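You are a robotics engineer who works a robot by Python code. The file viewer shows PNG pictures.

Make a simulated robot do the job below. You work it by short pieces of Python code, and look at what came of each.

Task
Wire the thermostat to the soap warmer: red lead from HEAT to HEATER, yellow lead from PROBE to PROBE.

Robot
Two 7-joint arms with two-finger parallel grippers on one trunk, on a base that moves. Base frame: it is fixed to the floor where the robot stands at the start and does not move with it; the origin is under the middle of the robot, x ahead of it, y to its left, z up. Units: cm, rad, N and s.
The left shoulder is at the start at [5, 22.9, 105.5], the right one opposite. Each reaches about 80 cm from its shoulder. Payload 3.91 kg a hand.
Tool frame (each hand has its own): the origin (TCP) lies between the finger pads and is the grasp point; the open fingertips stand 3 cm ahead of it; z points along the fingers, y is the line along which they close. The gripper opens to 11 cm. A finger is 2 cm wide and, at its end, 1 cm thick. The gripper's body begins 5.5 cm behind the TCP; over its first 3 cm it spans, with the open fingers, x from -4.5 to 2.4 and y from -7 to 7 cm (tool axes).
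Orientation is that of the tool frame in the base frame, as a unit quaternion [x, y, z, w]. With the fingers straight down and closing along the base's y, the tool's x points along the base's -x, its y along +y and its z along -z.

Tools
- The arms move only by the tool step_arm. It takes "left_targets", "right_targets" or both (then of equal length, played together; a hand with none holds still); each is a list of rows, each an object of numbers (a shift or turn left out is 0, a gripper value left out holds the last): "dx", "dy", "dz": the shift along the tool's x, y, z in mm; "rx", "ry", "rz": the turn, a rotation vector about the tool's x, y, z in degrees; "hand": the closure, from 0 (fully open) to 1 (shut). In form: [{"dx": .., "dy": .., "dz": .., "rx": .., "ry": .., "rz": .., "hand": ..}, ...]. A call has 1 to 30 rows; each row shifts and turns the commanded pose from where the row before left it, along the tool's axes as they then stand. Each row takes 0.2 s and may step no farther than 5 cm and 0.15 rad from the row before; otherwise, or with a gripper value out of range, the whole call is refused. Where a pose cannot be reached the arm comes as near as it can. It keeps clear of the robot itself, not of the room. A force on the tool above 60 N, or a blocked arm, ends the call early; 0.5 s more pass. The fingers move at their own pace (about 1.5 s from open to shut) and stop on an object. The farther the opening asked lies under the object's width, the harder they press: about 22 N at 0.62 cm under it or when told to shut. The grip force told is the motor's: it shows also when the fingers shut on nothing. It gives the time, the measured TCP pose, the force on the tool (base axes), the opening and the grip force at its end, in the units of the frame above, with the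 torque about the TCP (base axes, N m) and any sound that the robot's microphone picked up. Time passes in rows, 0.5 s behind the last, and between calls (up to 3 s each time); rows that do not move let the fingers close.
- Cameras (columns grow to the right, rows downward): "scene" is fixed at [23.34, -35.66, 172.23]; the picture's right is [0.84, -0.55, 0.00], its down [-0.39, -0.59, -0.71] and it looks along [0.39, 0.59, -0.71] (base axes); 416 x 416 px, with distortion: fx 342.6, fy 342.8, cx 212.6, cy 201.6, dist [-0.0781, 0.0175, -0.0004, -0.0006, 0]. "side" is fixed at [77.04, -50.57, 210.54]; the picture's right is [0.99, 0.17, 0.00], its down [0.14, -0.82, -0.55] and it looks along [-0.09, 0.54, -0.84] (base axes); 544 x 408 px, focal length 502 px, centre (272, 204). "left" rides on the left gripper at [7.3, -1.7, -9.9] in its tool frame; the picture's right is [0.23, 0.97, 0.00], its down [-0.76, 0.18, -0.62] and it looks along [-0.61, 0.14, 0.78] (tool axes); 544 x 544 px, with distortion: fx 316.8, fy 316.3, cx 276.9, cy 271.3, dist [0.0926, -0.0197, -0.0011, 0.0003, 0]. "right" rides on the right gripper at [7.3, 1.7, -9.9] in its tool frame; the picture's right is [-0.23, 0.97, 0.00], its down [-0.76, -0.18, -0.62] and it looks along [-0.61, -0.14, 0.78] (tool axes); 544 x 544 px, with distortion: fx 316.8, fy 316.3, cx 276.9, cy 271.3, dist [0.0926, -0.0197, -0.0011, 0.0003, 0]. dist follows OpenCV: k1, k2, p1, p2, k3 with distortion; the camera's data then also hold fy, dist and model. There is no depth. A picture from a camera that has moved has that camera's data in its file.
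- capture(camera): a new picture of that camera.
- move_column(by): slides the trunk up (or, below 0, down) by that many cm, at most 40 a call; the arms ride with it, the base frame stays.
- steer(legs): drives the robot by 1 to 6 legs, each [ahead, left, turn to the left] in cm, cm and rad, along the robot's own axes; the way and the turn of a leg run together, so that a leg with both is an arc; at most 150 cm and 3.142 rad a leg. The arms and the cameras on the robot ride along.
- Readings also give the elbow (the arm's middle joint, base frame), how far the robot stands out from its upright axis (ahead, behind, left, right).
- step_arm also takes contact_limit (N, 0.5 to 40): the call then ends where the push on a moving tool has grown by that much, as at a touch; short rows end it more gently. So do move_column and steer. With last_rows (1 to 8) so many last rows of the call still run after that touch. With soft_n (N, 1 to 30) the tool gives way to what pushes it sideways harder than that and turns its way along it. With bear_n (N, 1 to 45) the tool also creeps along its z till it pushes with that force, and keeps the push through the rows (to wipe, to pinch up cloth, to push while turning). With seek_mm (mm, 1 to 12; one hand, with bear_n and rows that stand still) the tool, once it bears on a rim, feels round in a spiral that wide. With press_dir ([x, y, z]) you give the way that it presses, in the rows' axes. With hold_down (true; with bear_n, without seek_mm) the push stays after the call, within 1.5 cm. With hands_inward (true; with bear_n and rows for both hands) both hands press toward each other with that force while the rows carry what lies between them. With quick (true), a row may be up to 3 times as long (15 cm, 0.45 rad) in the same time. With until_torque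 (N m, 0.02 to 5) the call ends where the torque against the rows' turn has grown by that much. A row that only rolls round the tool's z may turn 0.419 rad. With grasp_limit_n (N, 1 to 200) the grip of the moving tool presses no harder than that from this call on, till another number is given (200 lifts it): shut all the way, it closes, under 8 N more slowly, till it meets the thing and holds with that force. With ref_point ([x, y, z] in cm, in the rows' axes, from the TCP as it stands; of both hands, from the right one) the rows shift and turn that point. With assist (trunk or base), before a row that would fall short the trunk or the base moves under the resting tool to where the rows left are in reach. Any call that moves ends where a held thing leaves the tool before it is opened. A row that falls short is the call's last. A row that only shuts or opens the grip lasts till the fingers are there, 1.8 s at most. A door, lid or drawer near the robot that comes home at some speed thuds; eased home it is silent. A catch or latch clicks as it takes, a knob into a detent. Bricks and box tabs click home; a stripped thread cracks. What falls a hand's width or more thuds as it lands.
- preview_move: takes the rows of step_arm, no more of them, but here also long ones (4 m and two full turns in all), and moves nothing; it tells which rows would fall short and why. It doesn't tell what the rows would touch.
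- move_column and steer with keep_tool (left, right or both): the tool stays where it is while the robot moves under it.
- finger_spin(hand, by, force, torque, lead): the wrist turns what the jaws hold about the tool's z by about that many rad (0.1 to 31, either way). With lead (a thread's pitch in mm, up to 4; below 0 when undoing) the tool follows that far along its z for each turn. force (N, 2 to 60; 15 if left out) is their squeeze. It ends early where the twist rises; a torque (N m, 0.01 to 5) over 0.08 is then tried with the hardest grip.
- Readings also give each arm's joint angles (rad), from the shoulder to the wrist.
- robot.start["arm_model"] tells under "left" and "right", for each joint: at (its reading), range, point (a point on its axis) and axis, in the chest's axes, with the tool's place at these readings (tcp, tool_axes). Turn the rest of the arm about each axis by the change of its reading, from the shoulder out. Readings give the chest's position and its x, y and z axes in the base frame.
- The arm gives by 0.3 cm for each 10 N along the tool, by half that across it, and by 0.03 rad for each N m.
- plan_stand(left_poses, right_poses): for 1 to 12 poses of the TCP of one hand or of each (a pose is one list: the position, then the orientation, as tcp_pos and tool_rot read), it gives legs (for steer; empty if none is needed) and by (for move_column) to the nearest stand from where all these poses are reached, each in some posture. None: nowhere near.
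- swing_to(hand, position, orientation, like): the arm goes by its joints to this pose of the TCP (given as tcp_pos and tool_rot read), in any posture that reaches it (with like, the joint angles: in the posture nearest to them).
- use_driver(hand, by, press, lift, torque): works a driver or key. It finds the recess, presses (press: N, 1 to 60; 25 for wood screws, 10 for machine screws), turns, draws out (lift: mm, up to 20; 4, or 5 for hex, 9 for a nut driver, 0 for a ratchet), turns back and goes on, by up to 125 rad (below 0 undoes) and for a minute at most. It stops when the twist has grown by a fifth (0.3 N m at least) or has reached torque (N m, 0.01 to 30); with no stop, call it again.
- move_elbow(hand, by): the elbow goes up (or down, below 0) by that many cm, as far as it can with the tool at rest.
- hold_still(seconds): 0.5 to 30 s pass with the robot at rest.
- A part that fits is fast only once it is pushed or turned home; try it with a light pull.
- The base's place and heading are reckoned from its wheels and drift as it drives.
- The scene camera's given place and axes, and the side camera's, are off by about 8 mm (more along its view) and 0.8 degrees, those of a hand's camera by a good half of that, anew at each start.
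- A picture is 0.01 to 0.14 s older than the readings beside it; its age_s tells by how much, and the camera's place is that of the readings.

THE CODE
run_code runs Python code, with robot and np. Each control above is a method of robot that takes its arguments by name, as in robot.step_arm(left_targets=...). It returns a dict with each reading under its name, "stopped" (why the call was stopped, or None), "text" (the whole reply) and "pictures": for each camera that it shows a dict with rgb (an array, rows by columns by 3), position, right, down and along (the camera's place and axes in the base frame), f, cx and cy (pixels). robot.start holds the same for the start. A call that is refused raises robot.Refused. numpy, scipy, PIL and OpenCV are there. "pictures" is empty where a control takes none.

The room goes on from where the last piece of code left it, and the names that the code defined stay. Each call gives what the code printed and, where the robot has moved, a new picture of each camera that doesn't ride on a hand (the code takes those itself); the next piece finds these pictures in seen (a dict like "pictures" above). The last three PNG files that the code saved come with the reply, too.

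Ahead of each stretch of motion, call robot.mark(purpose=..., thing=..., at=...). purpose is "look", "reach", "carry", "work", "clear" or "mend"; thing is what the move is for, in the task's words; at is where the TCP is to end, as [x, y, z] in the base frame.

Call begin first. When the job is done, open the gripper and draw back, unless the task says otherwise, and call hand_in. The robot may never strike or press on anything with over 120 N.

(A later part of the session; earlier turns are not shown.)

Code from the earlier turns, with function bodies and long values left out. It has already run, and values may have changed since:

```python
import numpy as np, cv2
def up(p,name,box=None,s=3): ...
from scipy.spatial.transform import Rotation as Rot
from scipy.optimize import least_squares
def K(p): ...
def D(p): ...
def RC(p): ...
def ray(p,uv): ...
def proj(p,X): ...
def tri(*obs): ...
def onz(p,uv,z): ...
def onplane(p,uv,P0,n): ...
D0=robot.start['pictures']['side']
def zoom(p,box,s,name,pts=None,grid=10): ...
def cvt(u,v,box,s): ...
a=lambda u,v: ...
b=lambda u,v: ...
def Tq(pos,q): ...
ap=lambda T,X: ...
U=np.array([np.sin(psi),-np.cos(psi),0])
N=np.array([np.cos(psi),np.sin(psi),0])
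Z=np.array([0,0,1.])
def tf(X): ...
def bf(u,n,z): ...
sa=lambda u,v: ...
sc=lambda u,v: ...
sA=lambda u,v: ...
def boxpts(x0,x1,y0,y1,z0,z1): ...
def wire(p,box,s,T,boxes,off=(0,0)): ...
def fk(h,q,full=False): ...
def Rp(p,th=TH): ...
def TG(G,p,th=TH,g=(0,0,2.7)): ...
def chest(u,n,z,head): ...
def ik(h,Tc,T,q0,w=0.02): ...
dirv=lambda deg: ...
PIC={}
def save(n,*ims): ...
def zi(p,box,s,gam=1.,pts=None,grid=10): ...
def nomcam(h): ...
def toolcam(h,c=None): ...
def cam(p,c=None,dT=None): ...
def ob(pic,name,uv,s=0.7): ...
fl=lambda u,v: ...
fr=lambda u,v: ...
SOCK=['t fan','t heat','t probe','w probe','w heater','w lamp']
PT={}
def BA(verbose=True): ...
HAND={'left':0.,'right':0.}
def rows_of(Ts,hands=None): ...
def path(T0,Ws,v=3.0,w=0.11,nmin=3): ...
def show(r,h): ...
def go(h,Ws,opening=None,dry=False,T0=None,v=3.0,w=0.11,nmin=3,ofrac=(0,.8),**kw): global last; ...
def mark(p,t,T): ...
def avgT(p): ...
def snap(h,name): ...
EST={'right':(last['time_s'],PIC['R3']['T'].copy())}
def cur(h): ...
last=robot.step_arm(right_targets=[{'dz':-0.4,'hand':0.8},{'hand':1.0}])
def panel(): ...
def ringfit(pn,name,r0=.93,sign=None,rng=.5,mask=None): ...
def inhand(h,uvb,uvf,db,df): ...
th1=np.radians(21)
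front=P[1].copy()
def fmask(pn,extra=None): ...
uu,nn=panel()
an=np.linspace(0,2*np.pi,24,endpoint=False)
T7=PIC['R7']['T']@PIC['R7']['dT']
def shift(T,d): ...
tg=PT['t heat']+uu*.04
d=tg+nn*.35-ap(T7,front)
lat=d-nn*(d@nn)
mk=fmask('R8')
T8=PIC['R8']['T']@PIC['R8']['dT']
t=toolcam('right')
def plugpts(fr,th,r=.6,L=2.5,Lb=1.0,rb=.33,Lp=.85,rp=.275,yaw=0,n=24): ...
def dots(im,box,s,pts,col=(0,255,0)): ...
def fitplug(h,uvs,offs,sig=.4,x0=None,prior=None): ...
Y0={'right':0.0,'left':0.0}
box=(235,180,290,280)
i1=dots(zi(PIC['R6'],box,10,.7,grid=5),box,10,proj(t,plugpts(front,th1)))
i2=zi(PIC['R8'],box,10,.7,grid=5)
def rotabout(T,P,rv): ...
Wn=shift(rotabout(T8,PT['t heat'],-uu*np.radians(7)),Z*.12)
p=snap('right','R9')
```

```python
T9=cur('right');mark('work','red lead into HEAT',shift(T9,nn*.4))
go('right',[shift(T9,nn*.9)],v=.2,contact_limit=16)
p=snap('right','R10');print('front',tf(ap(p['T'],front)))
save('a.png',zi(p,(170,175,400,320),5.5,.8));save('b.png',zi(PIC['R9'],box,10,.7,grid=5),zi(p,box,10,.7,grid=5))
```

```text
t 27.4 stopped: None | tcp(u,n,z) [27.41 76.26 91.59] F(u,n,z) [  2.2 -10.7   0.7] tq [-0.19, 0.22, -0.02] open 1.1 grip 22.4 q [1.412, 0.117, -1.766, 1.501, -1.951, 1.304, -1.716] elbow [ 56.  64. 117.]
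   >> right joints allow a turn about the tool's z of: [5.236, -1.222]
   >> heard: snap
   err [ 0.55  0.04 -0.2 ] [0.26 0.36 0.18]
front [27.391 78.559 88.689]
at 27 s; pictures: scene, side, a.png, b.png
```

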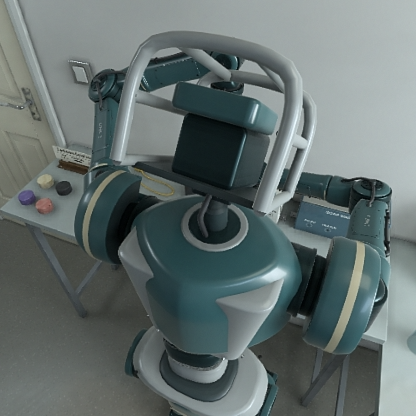

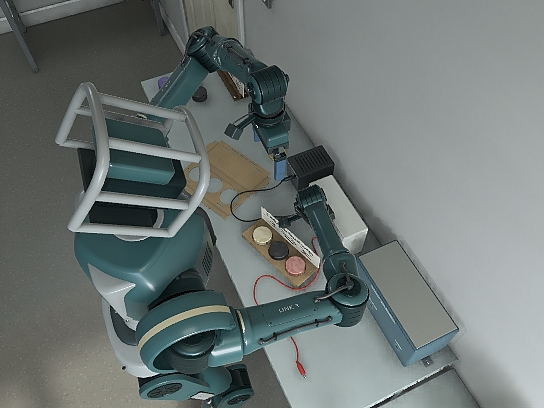

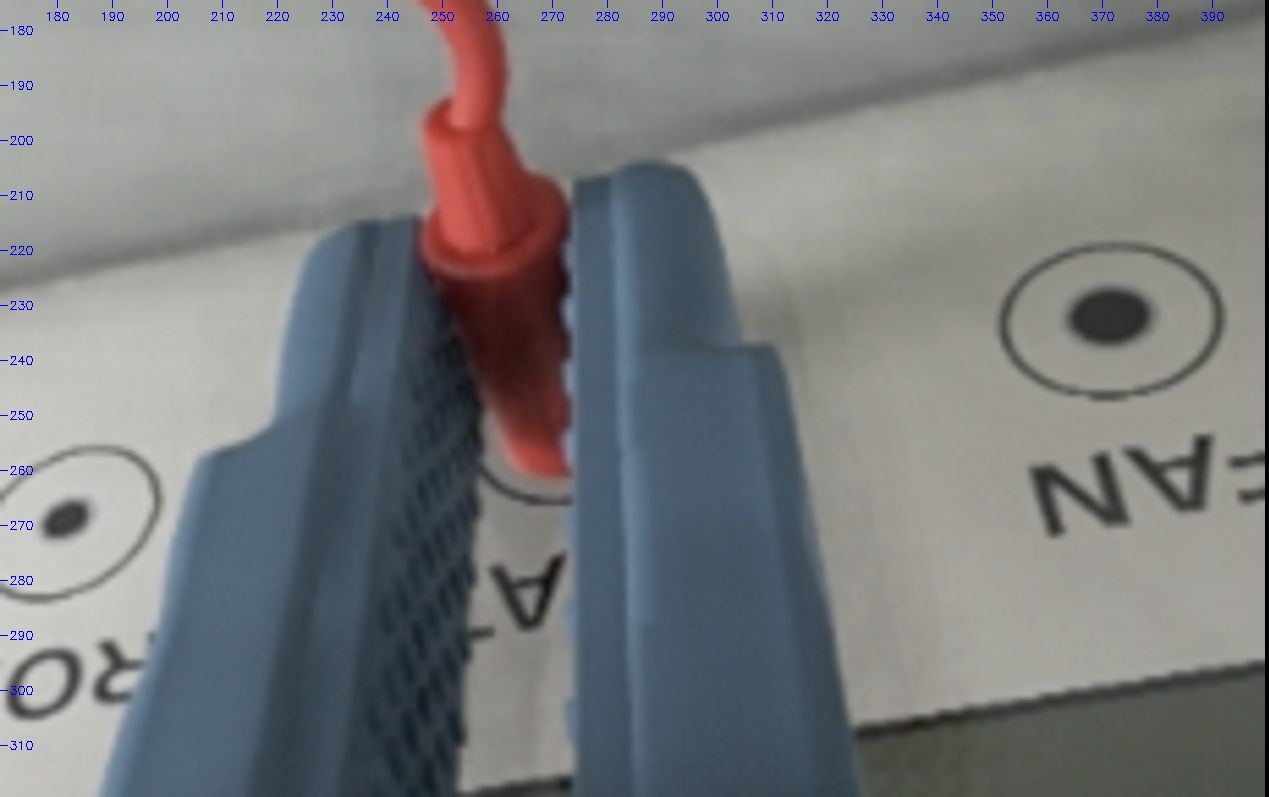

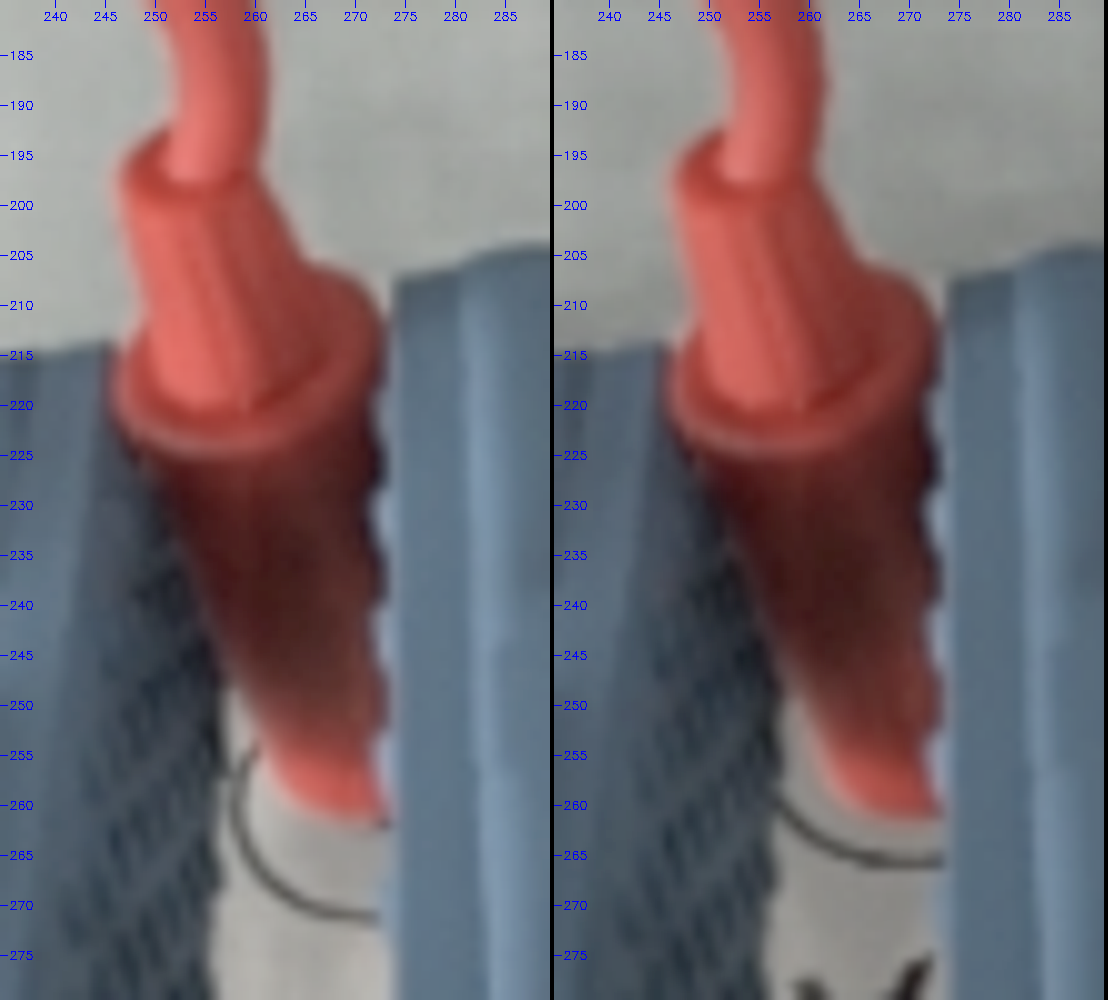

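```python
T10=cur('right');mark('work','red lead in HEAT, light pull',shift(T10,-nn*.1))
go('right',[shift(T10,-nn*.75)],v=.3)
p=snap('right','R11');print('front',tf(ap(p['T'],front)))
save('a.png',zi(PIC['R10'],box,10,.7,grid=5),zi(p,box,10,.7,grid=5))
save('b.png',zi(D0,(280,340,325,385),12,.8,grid=5),zi(seen['side'],(280,340,325,385),12,.8,grid=5))
```

```text
t 28.6 stopped: None | tcp(u,n,z) [27.42 76.23 91.56] F(u,n,z) [-2.2  3.7 -3.6] tq [0.09, 0.02, 0.12] open 1.1 grip 22.3 q [1.414, 0.124, -1.772, 1.522, -1.97, 1.302, -1.693] elbow [ 56.  65. 117.]
   >> right joints allow a turn about the tool's z of: [5.236, -1.396]
   err [-0.66 -0.01  0.2 ] [-0.21 -0.98  0.05]
front [27.407 78.582 88.648]
at 29 s; pictures: scene, side, a.png, b.png
```

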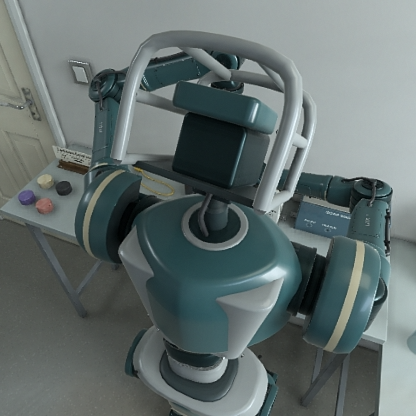

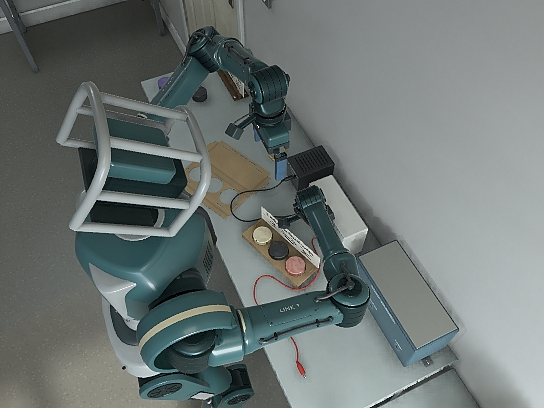

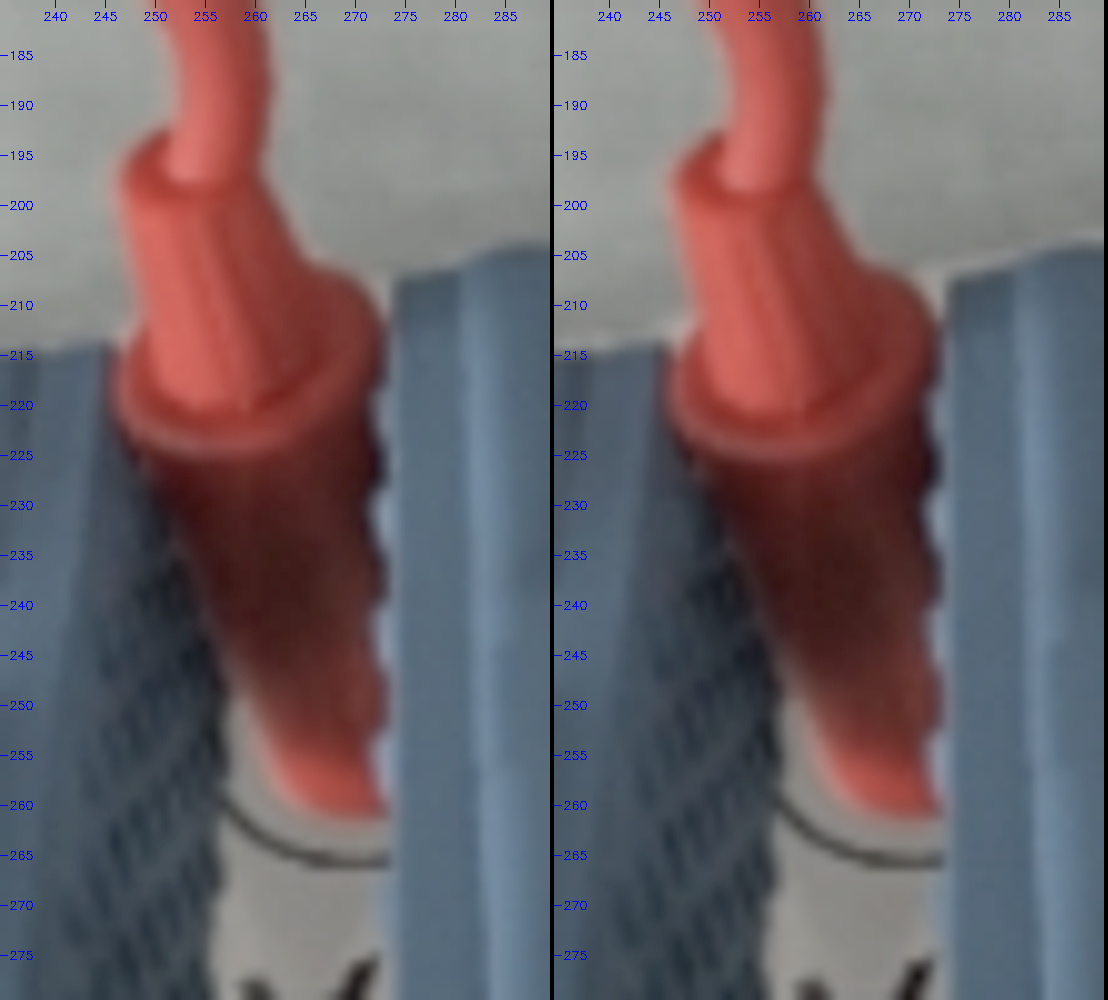

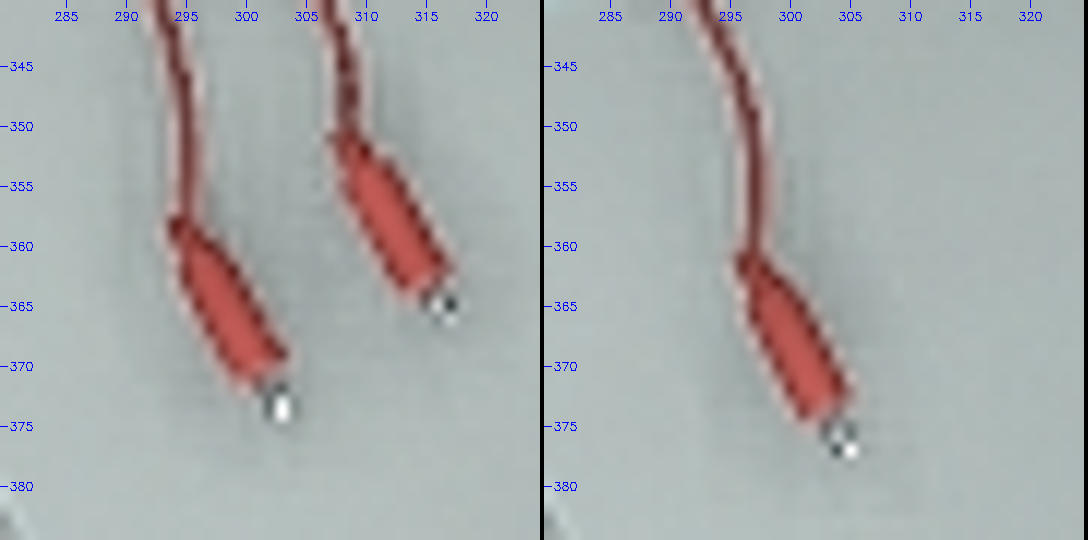

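```python
def go2(h,pre,Ws,opening=None,T0=None,v=3.0,w=.11,ofrac=(0,.8),dry=False,**kw):
    global last
    Ts=path(cur(h) if T0 is None else T0,Ws,v,w);h0=pre[-1]['hand'];hands=None
    if opening is not None:
        f=np.clip((np.linspace(0,1,len(Ts))-ofrac[0])/(ofrac[1]-ofrac[0]),0,1);hands=h0+(1-opening/11-h0)*f
    rows=pre+rows_of(Ts,hands)
    if dry: print(len(rows),robot.preview_move(**{h+'_targets':rows})['text']);return
    last=robot.step_arm(**{h+'_targets':rows},**kw);HAND[h]=h0 if opening is None else 1-opening/11
    show(last,h);E=np.linalg.inv(Ts[-1])@cur(h);print('   err',E[:3,3].round(2),np.degrees(Rot.from_matrix(E[:3,:3]).as_rotvec()).round(2))
T11=cur('right');Wup=shift(T11,Z*7-nn*.9)
mark('clear','red lead in HEAT',Wup)
go2('right',[{'hand':1-3.0/11}],[Wup],v=2.5)
p=snap('right','R12');save('a.png',zi(p,(0,60,544,330),2.4,grid=20))
```

```text
t 30.8 stopped: None | tcp(u,n,z) [27.37 75.22 98.7 ] F(u,n,z) [-0.3  0.1 -0.9] tq [0.03, 0.0, 0.01] open 2.98 grip 0.1 q [1.531, 0.152, -1.686, 1.63, -1.864, 1.417, -1.67] elbow [ 57.  65. 121.]
   >> right joints allow a turn about the tool's z of: [5.061, -1.222]
   err [ 0.1   0.08 -0.2 ] [0.04 0.07 0.08]
at 31 s; pictures: scene, side, a.png
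```

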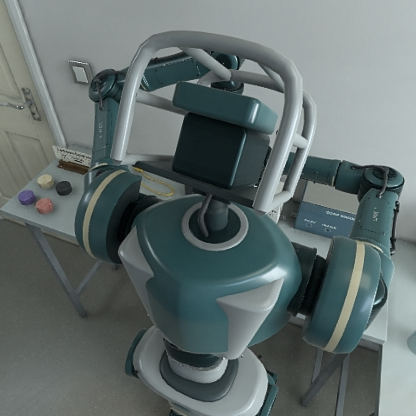

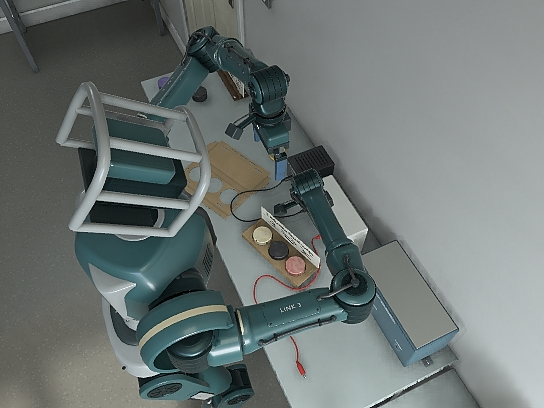

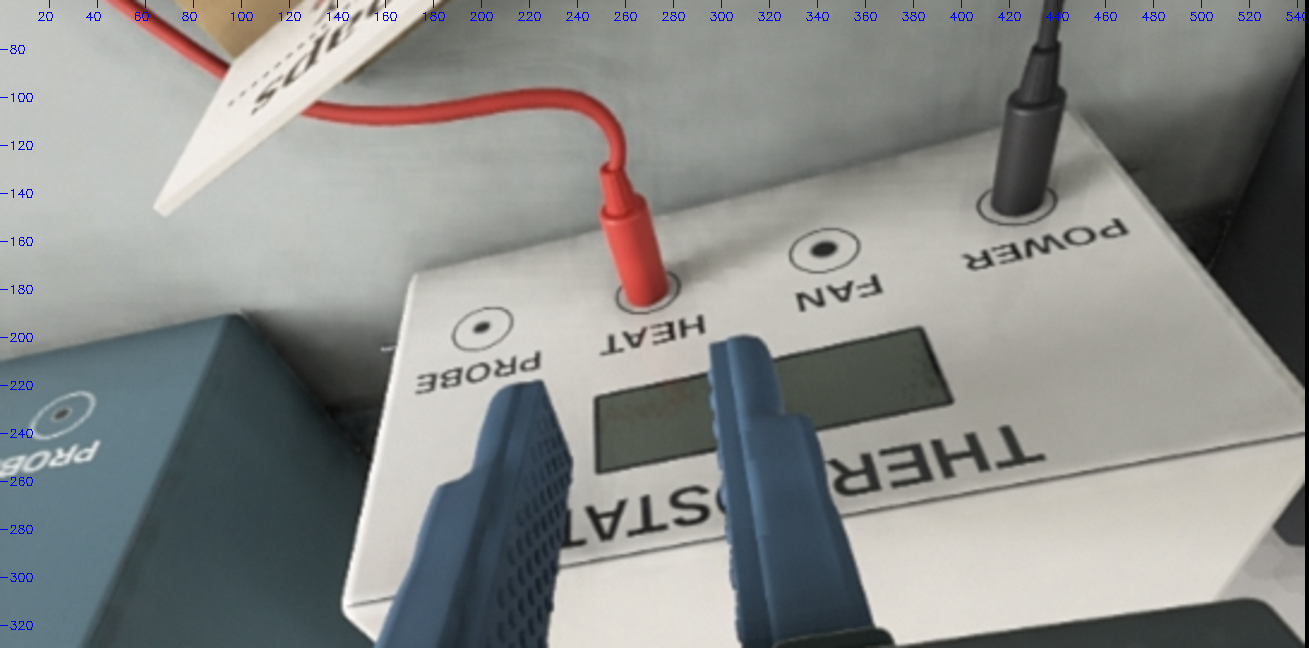

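```python
for nme in('t fan','t probe','w probe'): ob('R12',nme,ringfit('R12',nme,.87),.3)
print('top edge z',tf(onplane(cam('R12'),(540,240.5),PT['t heat'],nn)),tf(onplane(cam('R12'),(143,312),PT['t heat'],nn)))
BA(False)
for k in SOCK+['r2 back']: print(k,tf(PT[k]).round(2))
uu,nn=panel()
TH2=np.radians(14);g2=(0,0,2.63)
dd=onz(cam('D0'),(303.6,373.7),85.6)-onz(cam('D0'),(301.5,370.3),85.6);print(tf(dd))
p2=dirv(2);G2=bf(55.2+.95+.95,55.47,85.6)
Ws=[TG(bf(42,65,96.5),dirv(45),TH2,g2),TG(G2+Z*3.2-p2*.3,p2,TH2,g2)]
mark('reach','red lead, second plug',TG(G2,p2,TH2,g2))
go('right',Ws,3.2,v=3.2,dry=True)
go('right',Ws,3.2,v=3.2)
p=snap('right','R13')
save('a.png',zi(p,(200,130,330,260),7.5,.8,grid=5));save('b.png',zi(snap('left','L4'),(0,0,400,260),3.2,grid=20))
```

```text
R12 t fan off [ 0.01  -0.007  0.876] score 49.3 uv [343.  163.8]
R12 t probe off [-0.005  0.013  0.861] score 46.1 uv [200.7 196.4]
R12 w probe off [-0.112  0.084  0.859] score 33.4 uv [ 25.6 232.4]
top edge z [15.902 78.653 97.135] [34.683 78.712 97.149]
t fan [22.63 78.67 88.63]
t heat [27.4  78.7  88.62]
t probe [32.22 78.71 88.62]
w probe [45.03 78.76 88.61]
w heater [51.01 78.77 88.61]
w lamp [63.04 78.81 88.59]
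r2 back [55.22 55.46 85.51]
[0.943 0.092 0.   ]
17 rows
every row is in reach
t 34.8 stopped: None | tcp(u,n,z) [56.11 55.33 91.5 ] F(u,n,z) [-0.3  0.5  0.7] tq [-0.02, 0.04, 0.01] open 3.21 grip 0.0 q [1.297, 1.077, -1.838, 2.447, -2.098, 1.6, -0.195] elbow [ 80.  49. 117.]
   >> right joints allow a turn about the tool's z of: [3.316, -2.967]
   err [ 0.02 -0.1  -0.16] [ 0.41 -0.18  0.39]
at 35 s; pictures: scene, side, a.png, b.png
```

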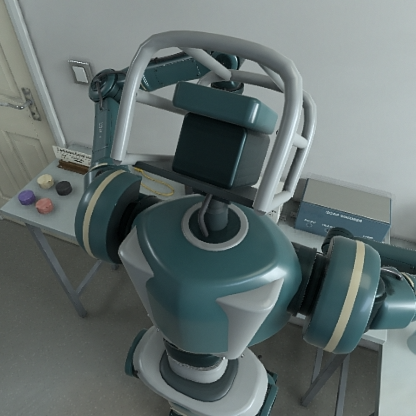

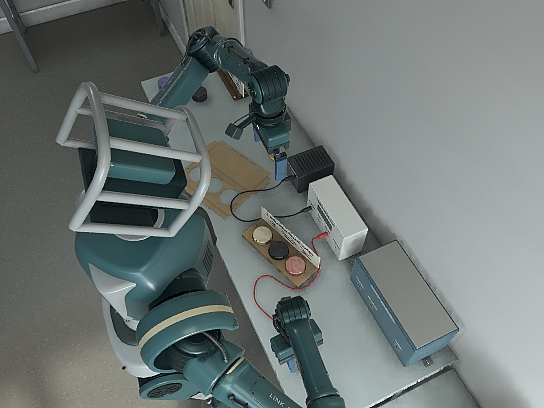

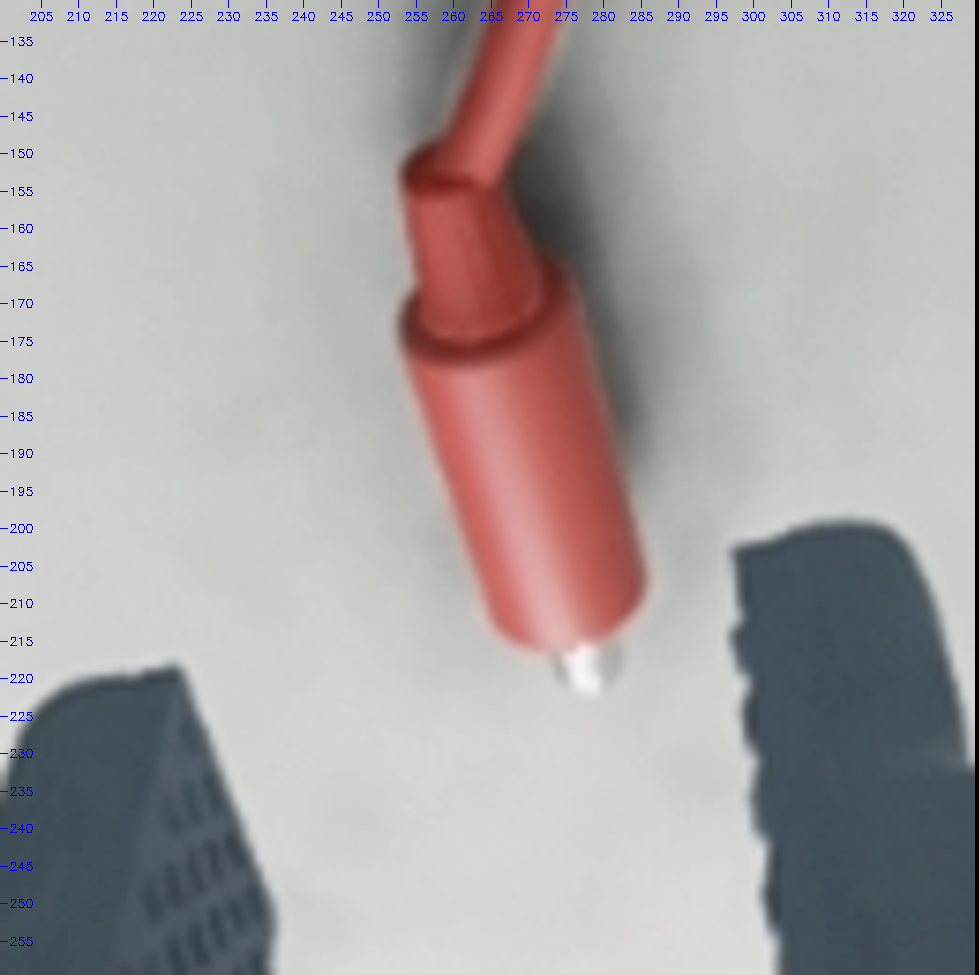

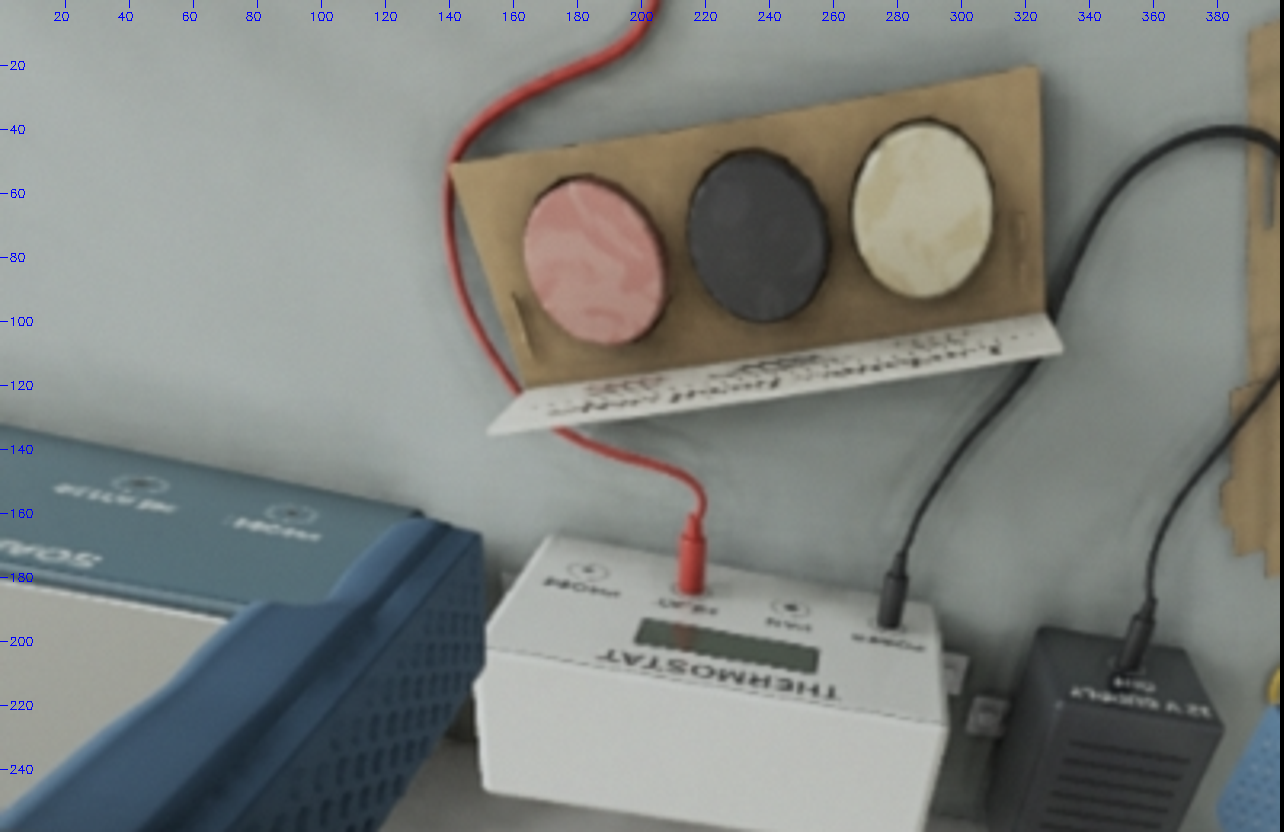

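```python
c=cam('R13');B_=onz(c,(264.5,171),85.55);F_=onz(c,(275.3,210),85.55);print(tf(B_),tf(F_),np.linalg.norm(F_-B_))
p2=(F_-B_)/np.linalg.norm(F_-B_);print(np.degrees(np.arctan2(p2@N,p2@U)))
G2=B_+p2*.95
mark('reach','red lead, second plug',TG(G2,p2,TH2,g2))
go('right',[TG(G2+Z*1.2,p2,TH2,g2),TG(G2-Z*.45,p2,TH2,g2)],v=.5,contact_limit=2.0)
p=snap('right','R14');print('G',tf(ap(p['T'],g2)),'corner',tf(ap(p['T'],[1,0,3])))
save('a.png',zi(p,(210,170,330,290),7.5,.8,grid=5))
```

```text
[56.011 55.613 85.55 ] [58.579 55.651 85.55 ] 2.5688256516959105
0.8458162929528925
t 37.3 stopped: stopped in row 10 (right hand): the force on the tool changed by as much as was asked; the commanded pose now lies on the row's line, as far along as the tool got | tcp(u,n,z) [56.25 55.72 88.12] F(u,n,z) [-0.   0.3  0.2] tq [-0.02, 0.0, -0.03] open 3.2 grip 0.1 q [1.22, 1.052, -1.874, 2.372, -2.199, 1.538, -0.188] elbow [ 79.  49. 116.]
   >> right joints allow a turn about the tool's z of: [3.316, -2.967]
   >> stopped in row 10 (right hand): the force on the tool changed by as much as was asked; the commanded pose now lies on the row's line, as far along as the tool got
   err [-0.04  0.1  -0.47] [-0.13 -0.13  0.07]
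G [56.901 55.694 85.563] corner [56.021 55.682 84.96 ]
at 37 s; pictures: scene, side, a.png
```

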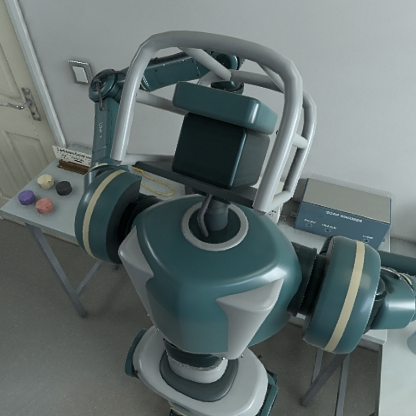

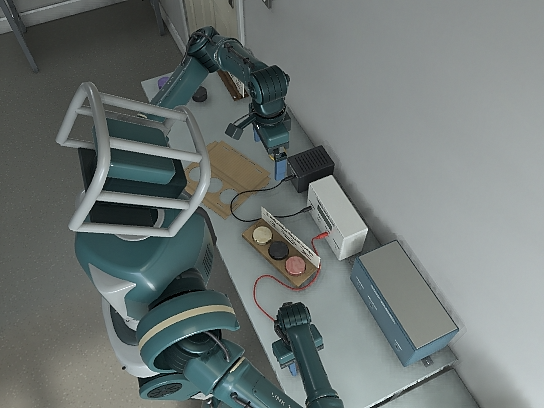

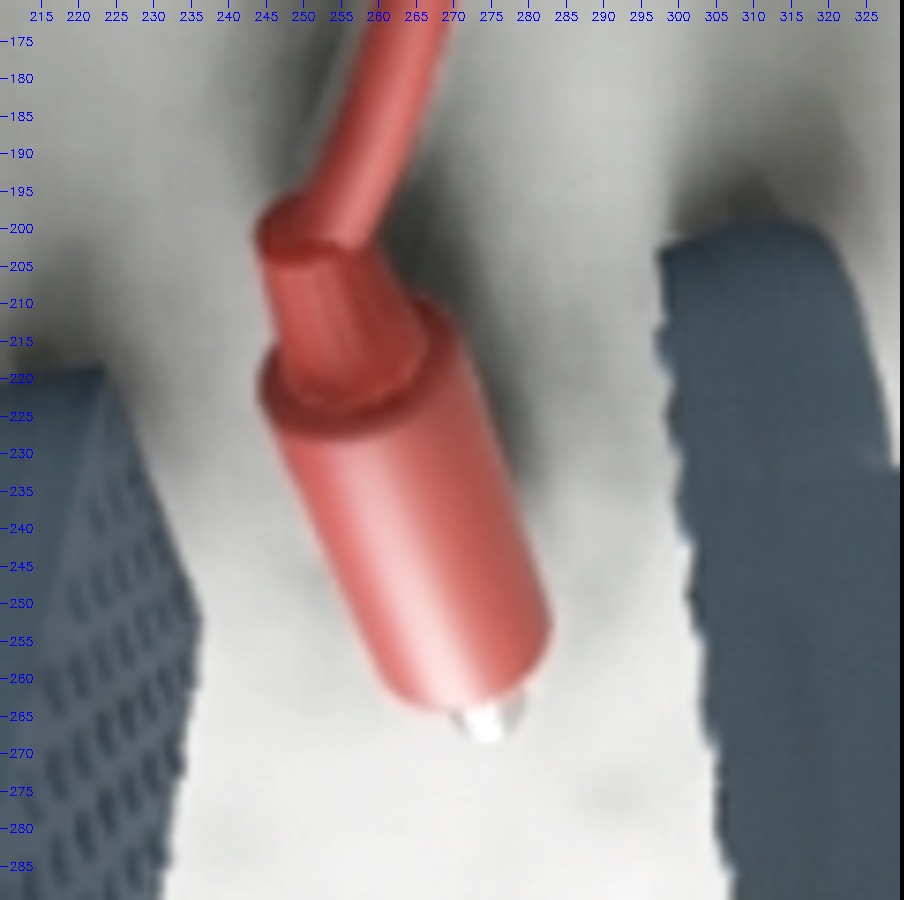

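```python
T14=cur('right')
front=np.array([-1.58,0,3.03]);th1=TH2
Wpre=TG(PT['w heater']-nn*2.0+Z*.08,nn,th1,front)
Ws=[TG(bf(58.3,57,88.3),dirv(12),TH2,g2),TG(bf(58,65,89.2),dirv(60),TH2,g2),TG(bf(53,72,88.9),dirv(86),TH2,g2),Wpre]
last=robot.step_arm(right_targets=[{'hand':1.0}]);HAND['right']=1.;show(last,'right')
p=snap('right','R15');save('b.png',zi(PIC['R14'],box,10,.7,grid=5),zi(p,box,10,.7,grid=5))
assert 0.95<last['right_opening']<1.25
mark('carry','red lead to HEATER',TG(PT['w heater'],nn,th1,front))
go('right',Ws,v=2.4)
p=snap('right','R16');print('front',tf(ap(p['T'],front)))
save('a.png',zi(p,(0,60,544,360),2.4,grid=20));save('b.png',zi(PIC['R14'],box,8,.7,grid=5),zi(PIC['R15'],box,8,.7,grid=5),zi(p,box,8,.7,grid=5))
```

```text
t 38.0 stopped: None | tcp(u,n,z) [56.25 55.71 88.12] F(u,n,z) [-0.2 -0.5 -0.4] tq [0.01, 0.0, -0.02] open 1.14 grip 22.7 q [1.22, 1.052, -1.874, 2.372, -2.199, 1.538, -0.188] elbow [ 79.  49. 116.]
   >> right joints allow a turn about the tool's z of: [3.316, -2.967]
t 42.0 stopped: None | tcp(u,n,z) [50.94 74.53 91.28] F(u,n,z) [ 0.3 -0.3  0.4] tq [0.01, -0.01, 0.03] open 1.14 grip 22.3 q [1.461, 0.836, -1.847, 1.936, -2.016, 1.162, -1.958] elbow [ 76.  55. 119.]
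   >> right joints allow a turn about the tool's z of: [5.76, -1.047]
   err [-0.03  0.08 -0.03] [ 0.2  -0.27  0.13]
front [50.946 76.731 88.756]
at 42 s; pictures: scene, side, a.png, b.png
```

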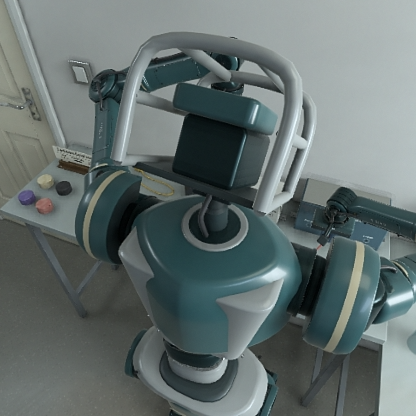

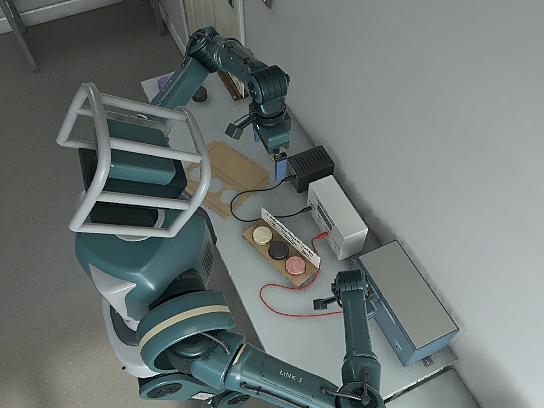

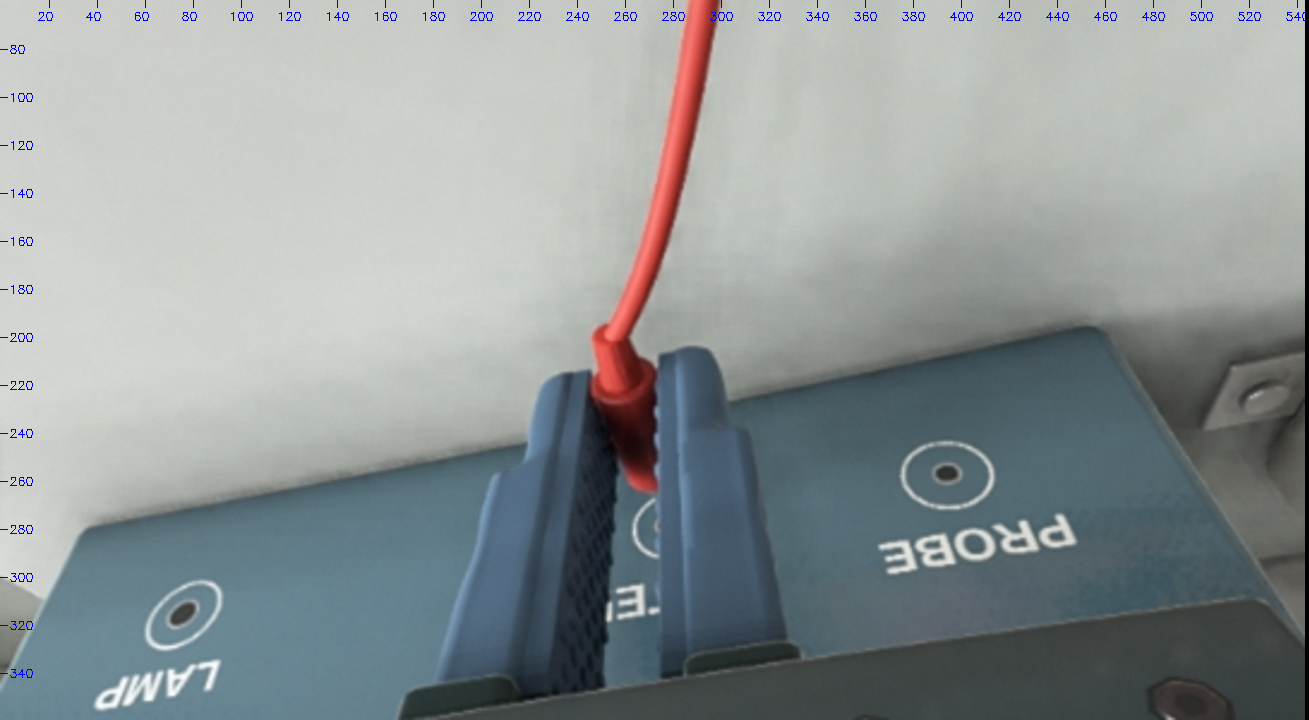

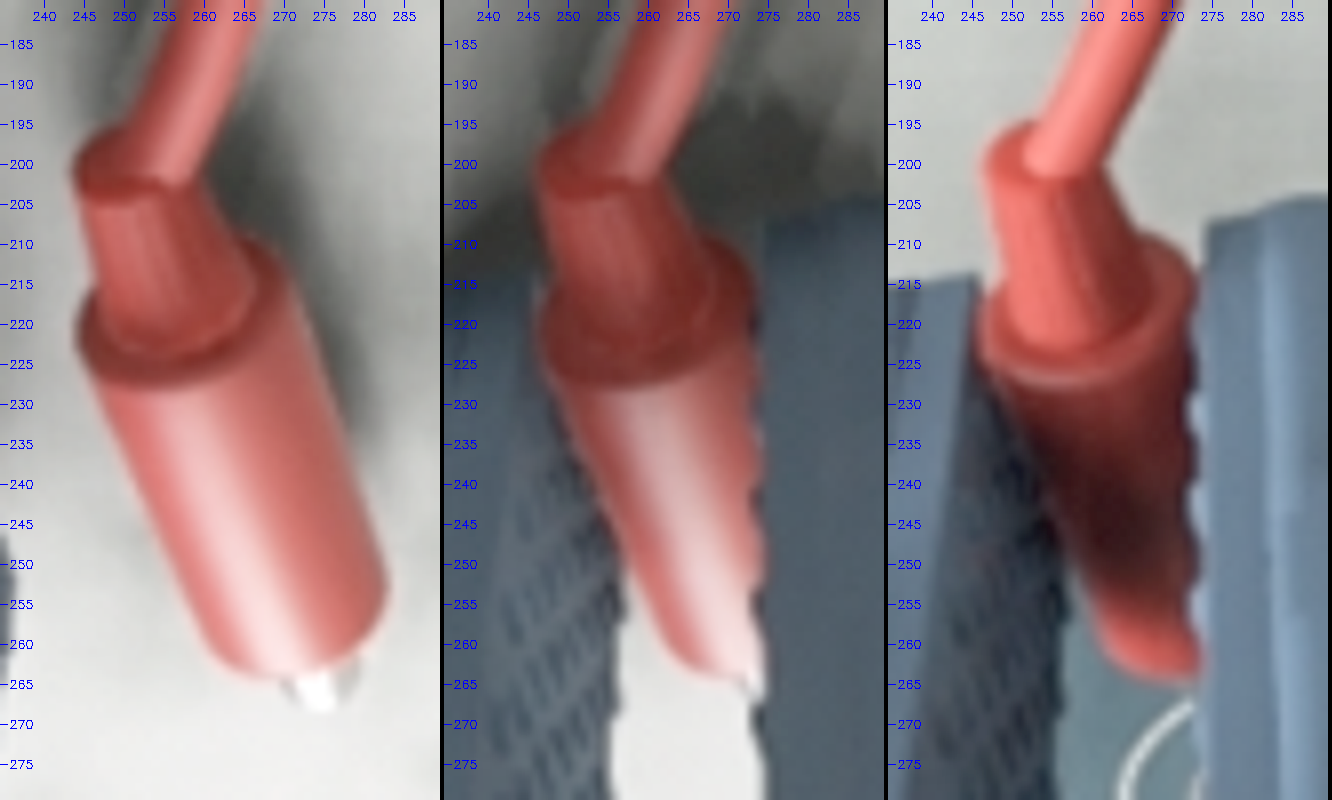

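```python
mk=fmask('R16')
for nme in('w probe','w lamp'): ob('R16',nme,ringfit('R16',nme,.87),.3)
BA(False);uu,nn=panel()
for k in SOCK: print(k,tf(PT[k]).round(2))
T16=PIC['R16']['T']@PIC['R16']['dT'];print(PIC['R16']['dT'][:3,3])
t=toolcam('right');T14=PIC['R14']['T'];zc=ap(T14,[1,0,3])[2]+.6
Pb,Pf=[ap(np.linalg.inv(T14),onz(cam('R14'),uv,zc)) for uv in((257.4,218.7),(271.4,255.5))];print(Pb,Pf,np.linalg.norm(Pb-Pf))
db,df=[np.linalg.norm(x-t['position']) for x in(Pb,Pf)]
P=inhand('right',(260,218),(273.4,256),db,df);ax=P[1]-P[0];print(P);ax/=np.linalg.norm(ax);th1=np.arctan2(ax[2],-ax[0]);print(np.degrees(th1),ax)
front=P[1]*[1,0,1];print('front',tf(ap(T16,front)),tf(T16[:3,:3]@ax))
c=cam('R16',dT=PIC['R16']['dT']);E=np.outer(np.cos(an),uu)+np.outer(np.sin(an),Z);bb=(245,240,310,305)
save('a.png',dots(zi(PIC['R16'],bb,12,.8,grid=5),bb,12,proj(c,PT['w heater']+.87*E)))
```

```text
R16 w probe off [0.039 0.027 0.867] score 74.7 uv [394.1 257.2]
R16 w lamp off [-0.047  0.068  0.863] score 65.2 uv [ 76.3 315.4]
t fan [22.63 78.68 88.63]
t heat [27.4  78.71 88.62]
t probe [32.22 78.72 88.62]
w probe [45.04 78.77 88.61]
w heater [51.02 78.79 88.61]
w lamp [63.05 78.84 88.6 ]
[ 0.029  0.015 -0.002]
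[ 0.916 -0.088  2.402] [-1.521 -0.069  3.013] 2.5125634466163724
[[ 0.913  0.025  2.421]
 [-1.563  0.021  2.999]]
13.14796554031496 [-0.974 -0.002  0.227]
front [50.931 76.677 88.776] [-0.     1.     0.019]
at 42 s; pictures: a.png
```

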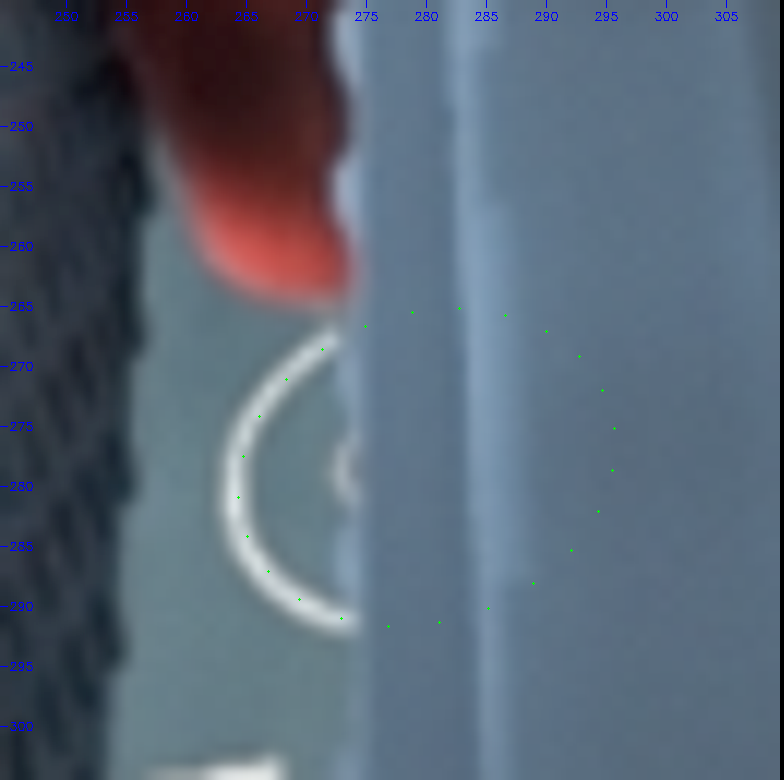

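```python
EST['right']=(last['time_s'],T16)
SK=PT['w heater']+uu*.02
mark('work','red lead into HEATER',TG(SK,nn,th1,front))
go('right',[TG(SK-nn*1.02+Z*.04,nn,th1,front)],v=.35,contact_limit=3)
def locate(pn,names,mask=None):
    p=PIC[pn]
    uvs=[ringfit(pn,n_,.868,mask=mask,rng=.35) for n_ in names]
    def dT(d):
        T=np.eye(4);T[:3,:3]=Rot.from_rotvec(d[3:]).as_matrix();T[:3,3]=d[:3];return T
    f=lambda d:np.r_[((np.atleast_2d(proj(cam(pn,dT=dT(d)),[PT[n_] for n_ in names]))-uvs)/.4).ravel(),d[:3]/.07,d[3:]/.0015]
    s=least_squares(f,np.zeros(6));T=p['T']@dT(s.x);p['dT']=dT(s.x);print('dT',s.x[:3].round(2),s.fun[:2*len(names)].round(1));EST[p['h']]=(last['time_s'],T);return T
p=snap('right','R17');T17=locate('R17',['w probe','w lamp'])
print('front-socket',tf(ap(T17,front)-SK))
save('a.png',zi(p,(235,180,300,300),8,.7,grid=5))
```

```text
t 43.3 stopped: None | tcp(u,n,z) [51.19 75.58 91.23] F(u,n,z) [ 0.1  0.1 -0.5] tq [0.01, 0.0, -0.01] open 1.14 grip 21.6 q [1.463, 0.817, -1.84, 1.876, -1.97, 1.159, -2.014] elbow [ 75.  56. 119.]
   >> right joints allow a turn about the tool's z of: [5.236, -1.047]
   err [-0.02 -0.14 -0.01] [ 0.04  0.04 -0.15]
R17 w probe off [0.103 0.043 0.867] score 69.8 uv [400.8 245.8]
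R17 w lamp off [0.061 0.015 0.865] score 66.9 uv [ 63.1 307.2]
dT [ 0.03  0.08 -0.  ] [ 0.2 -0.4  0.   0.3]
front-socket [ 0.088 -1.031  0.032]
at 43 s; pictures: scene, side, a.png
```

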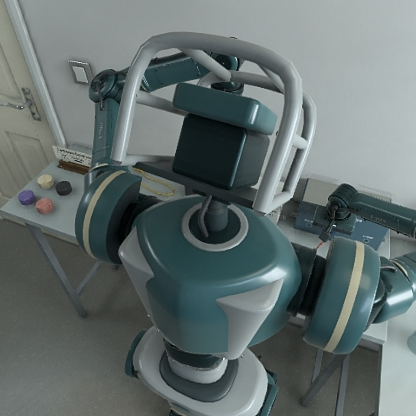

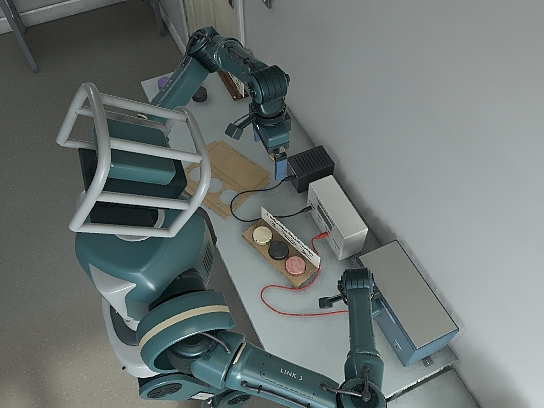

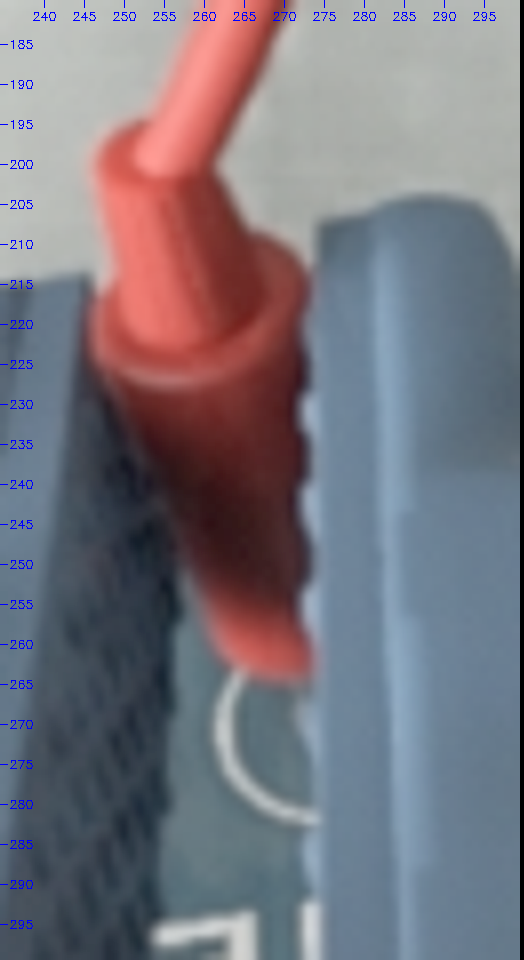

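```python
W1=TG(SK-nn*.75+Z*.03+uu*.01,nn,th1,front);W2=TG(SK+nn*.5+Z*.12,nn,th1,front)
go('right',[W1,W2],v=.25,contact_limit=14)
p=snap('right','R18');T18=locate('R18',['w probe','w lamp'])
print('front-socket',tf(ap(T18,front)-SK))
save('a.png',zi(PIC['R17'],(235,180,300,300),8,.7,grid=5),zi(p,(235,180,300,300),8,.7,grid=5))
```

```text
t 45.3 stopped: None | tcp(u,n,z) [51.07 76.72 91.36] F(u,n,z) [ -1.5 -11.8   1.5] tq [-0.1, 0.25, 0.03] open 1.14 grip 22.0 q [1.463, 0.791, -1.827, 1.822, -1.929, 1.164, -2.047] elbow [ 74.  56. 119.]
   >> right joints allow a turn about the tool's z of: [5.236, -1.047]
   >> heard: snap
   err [ 0.34 -0.02 -0.15] [-0.07  0.95  0.37]
R18 w probe off [0.054 0.119 0.862] score 61.8 uv [399.5 230.7]
R18 w lamp off [-0.121  0.103  0.859] score 63.2 uv [ 49.6 298.2]
dT [ 0.1   0.01 -0.01] [ 0.2 -0.4 -0.2  0.1]
front-socket [-0.028 -0.103  0.129]
at 45 s; pictures: scene, side, a.png
```

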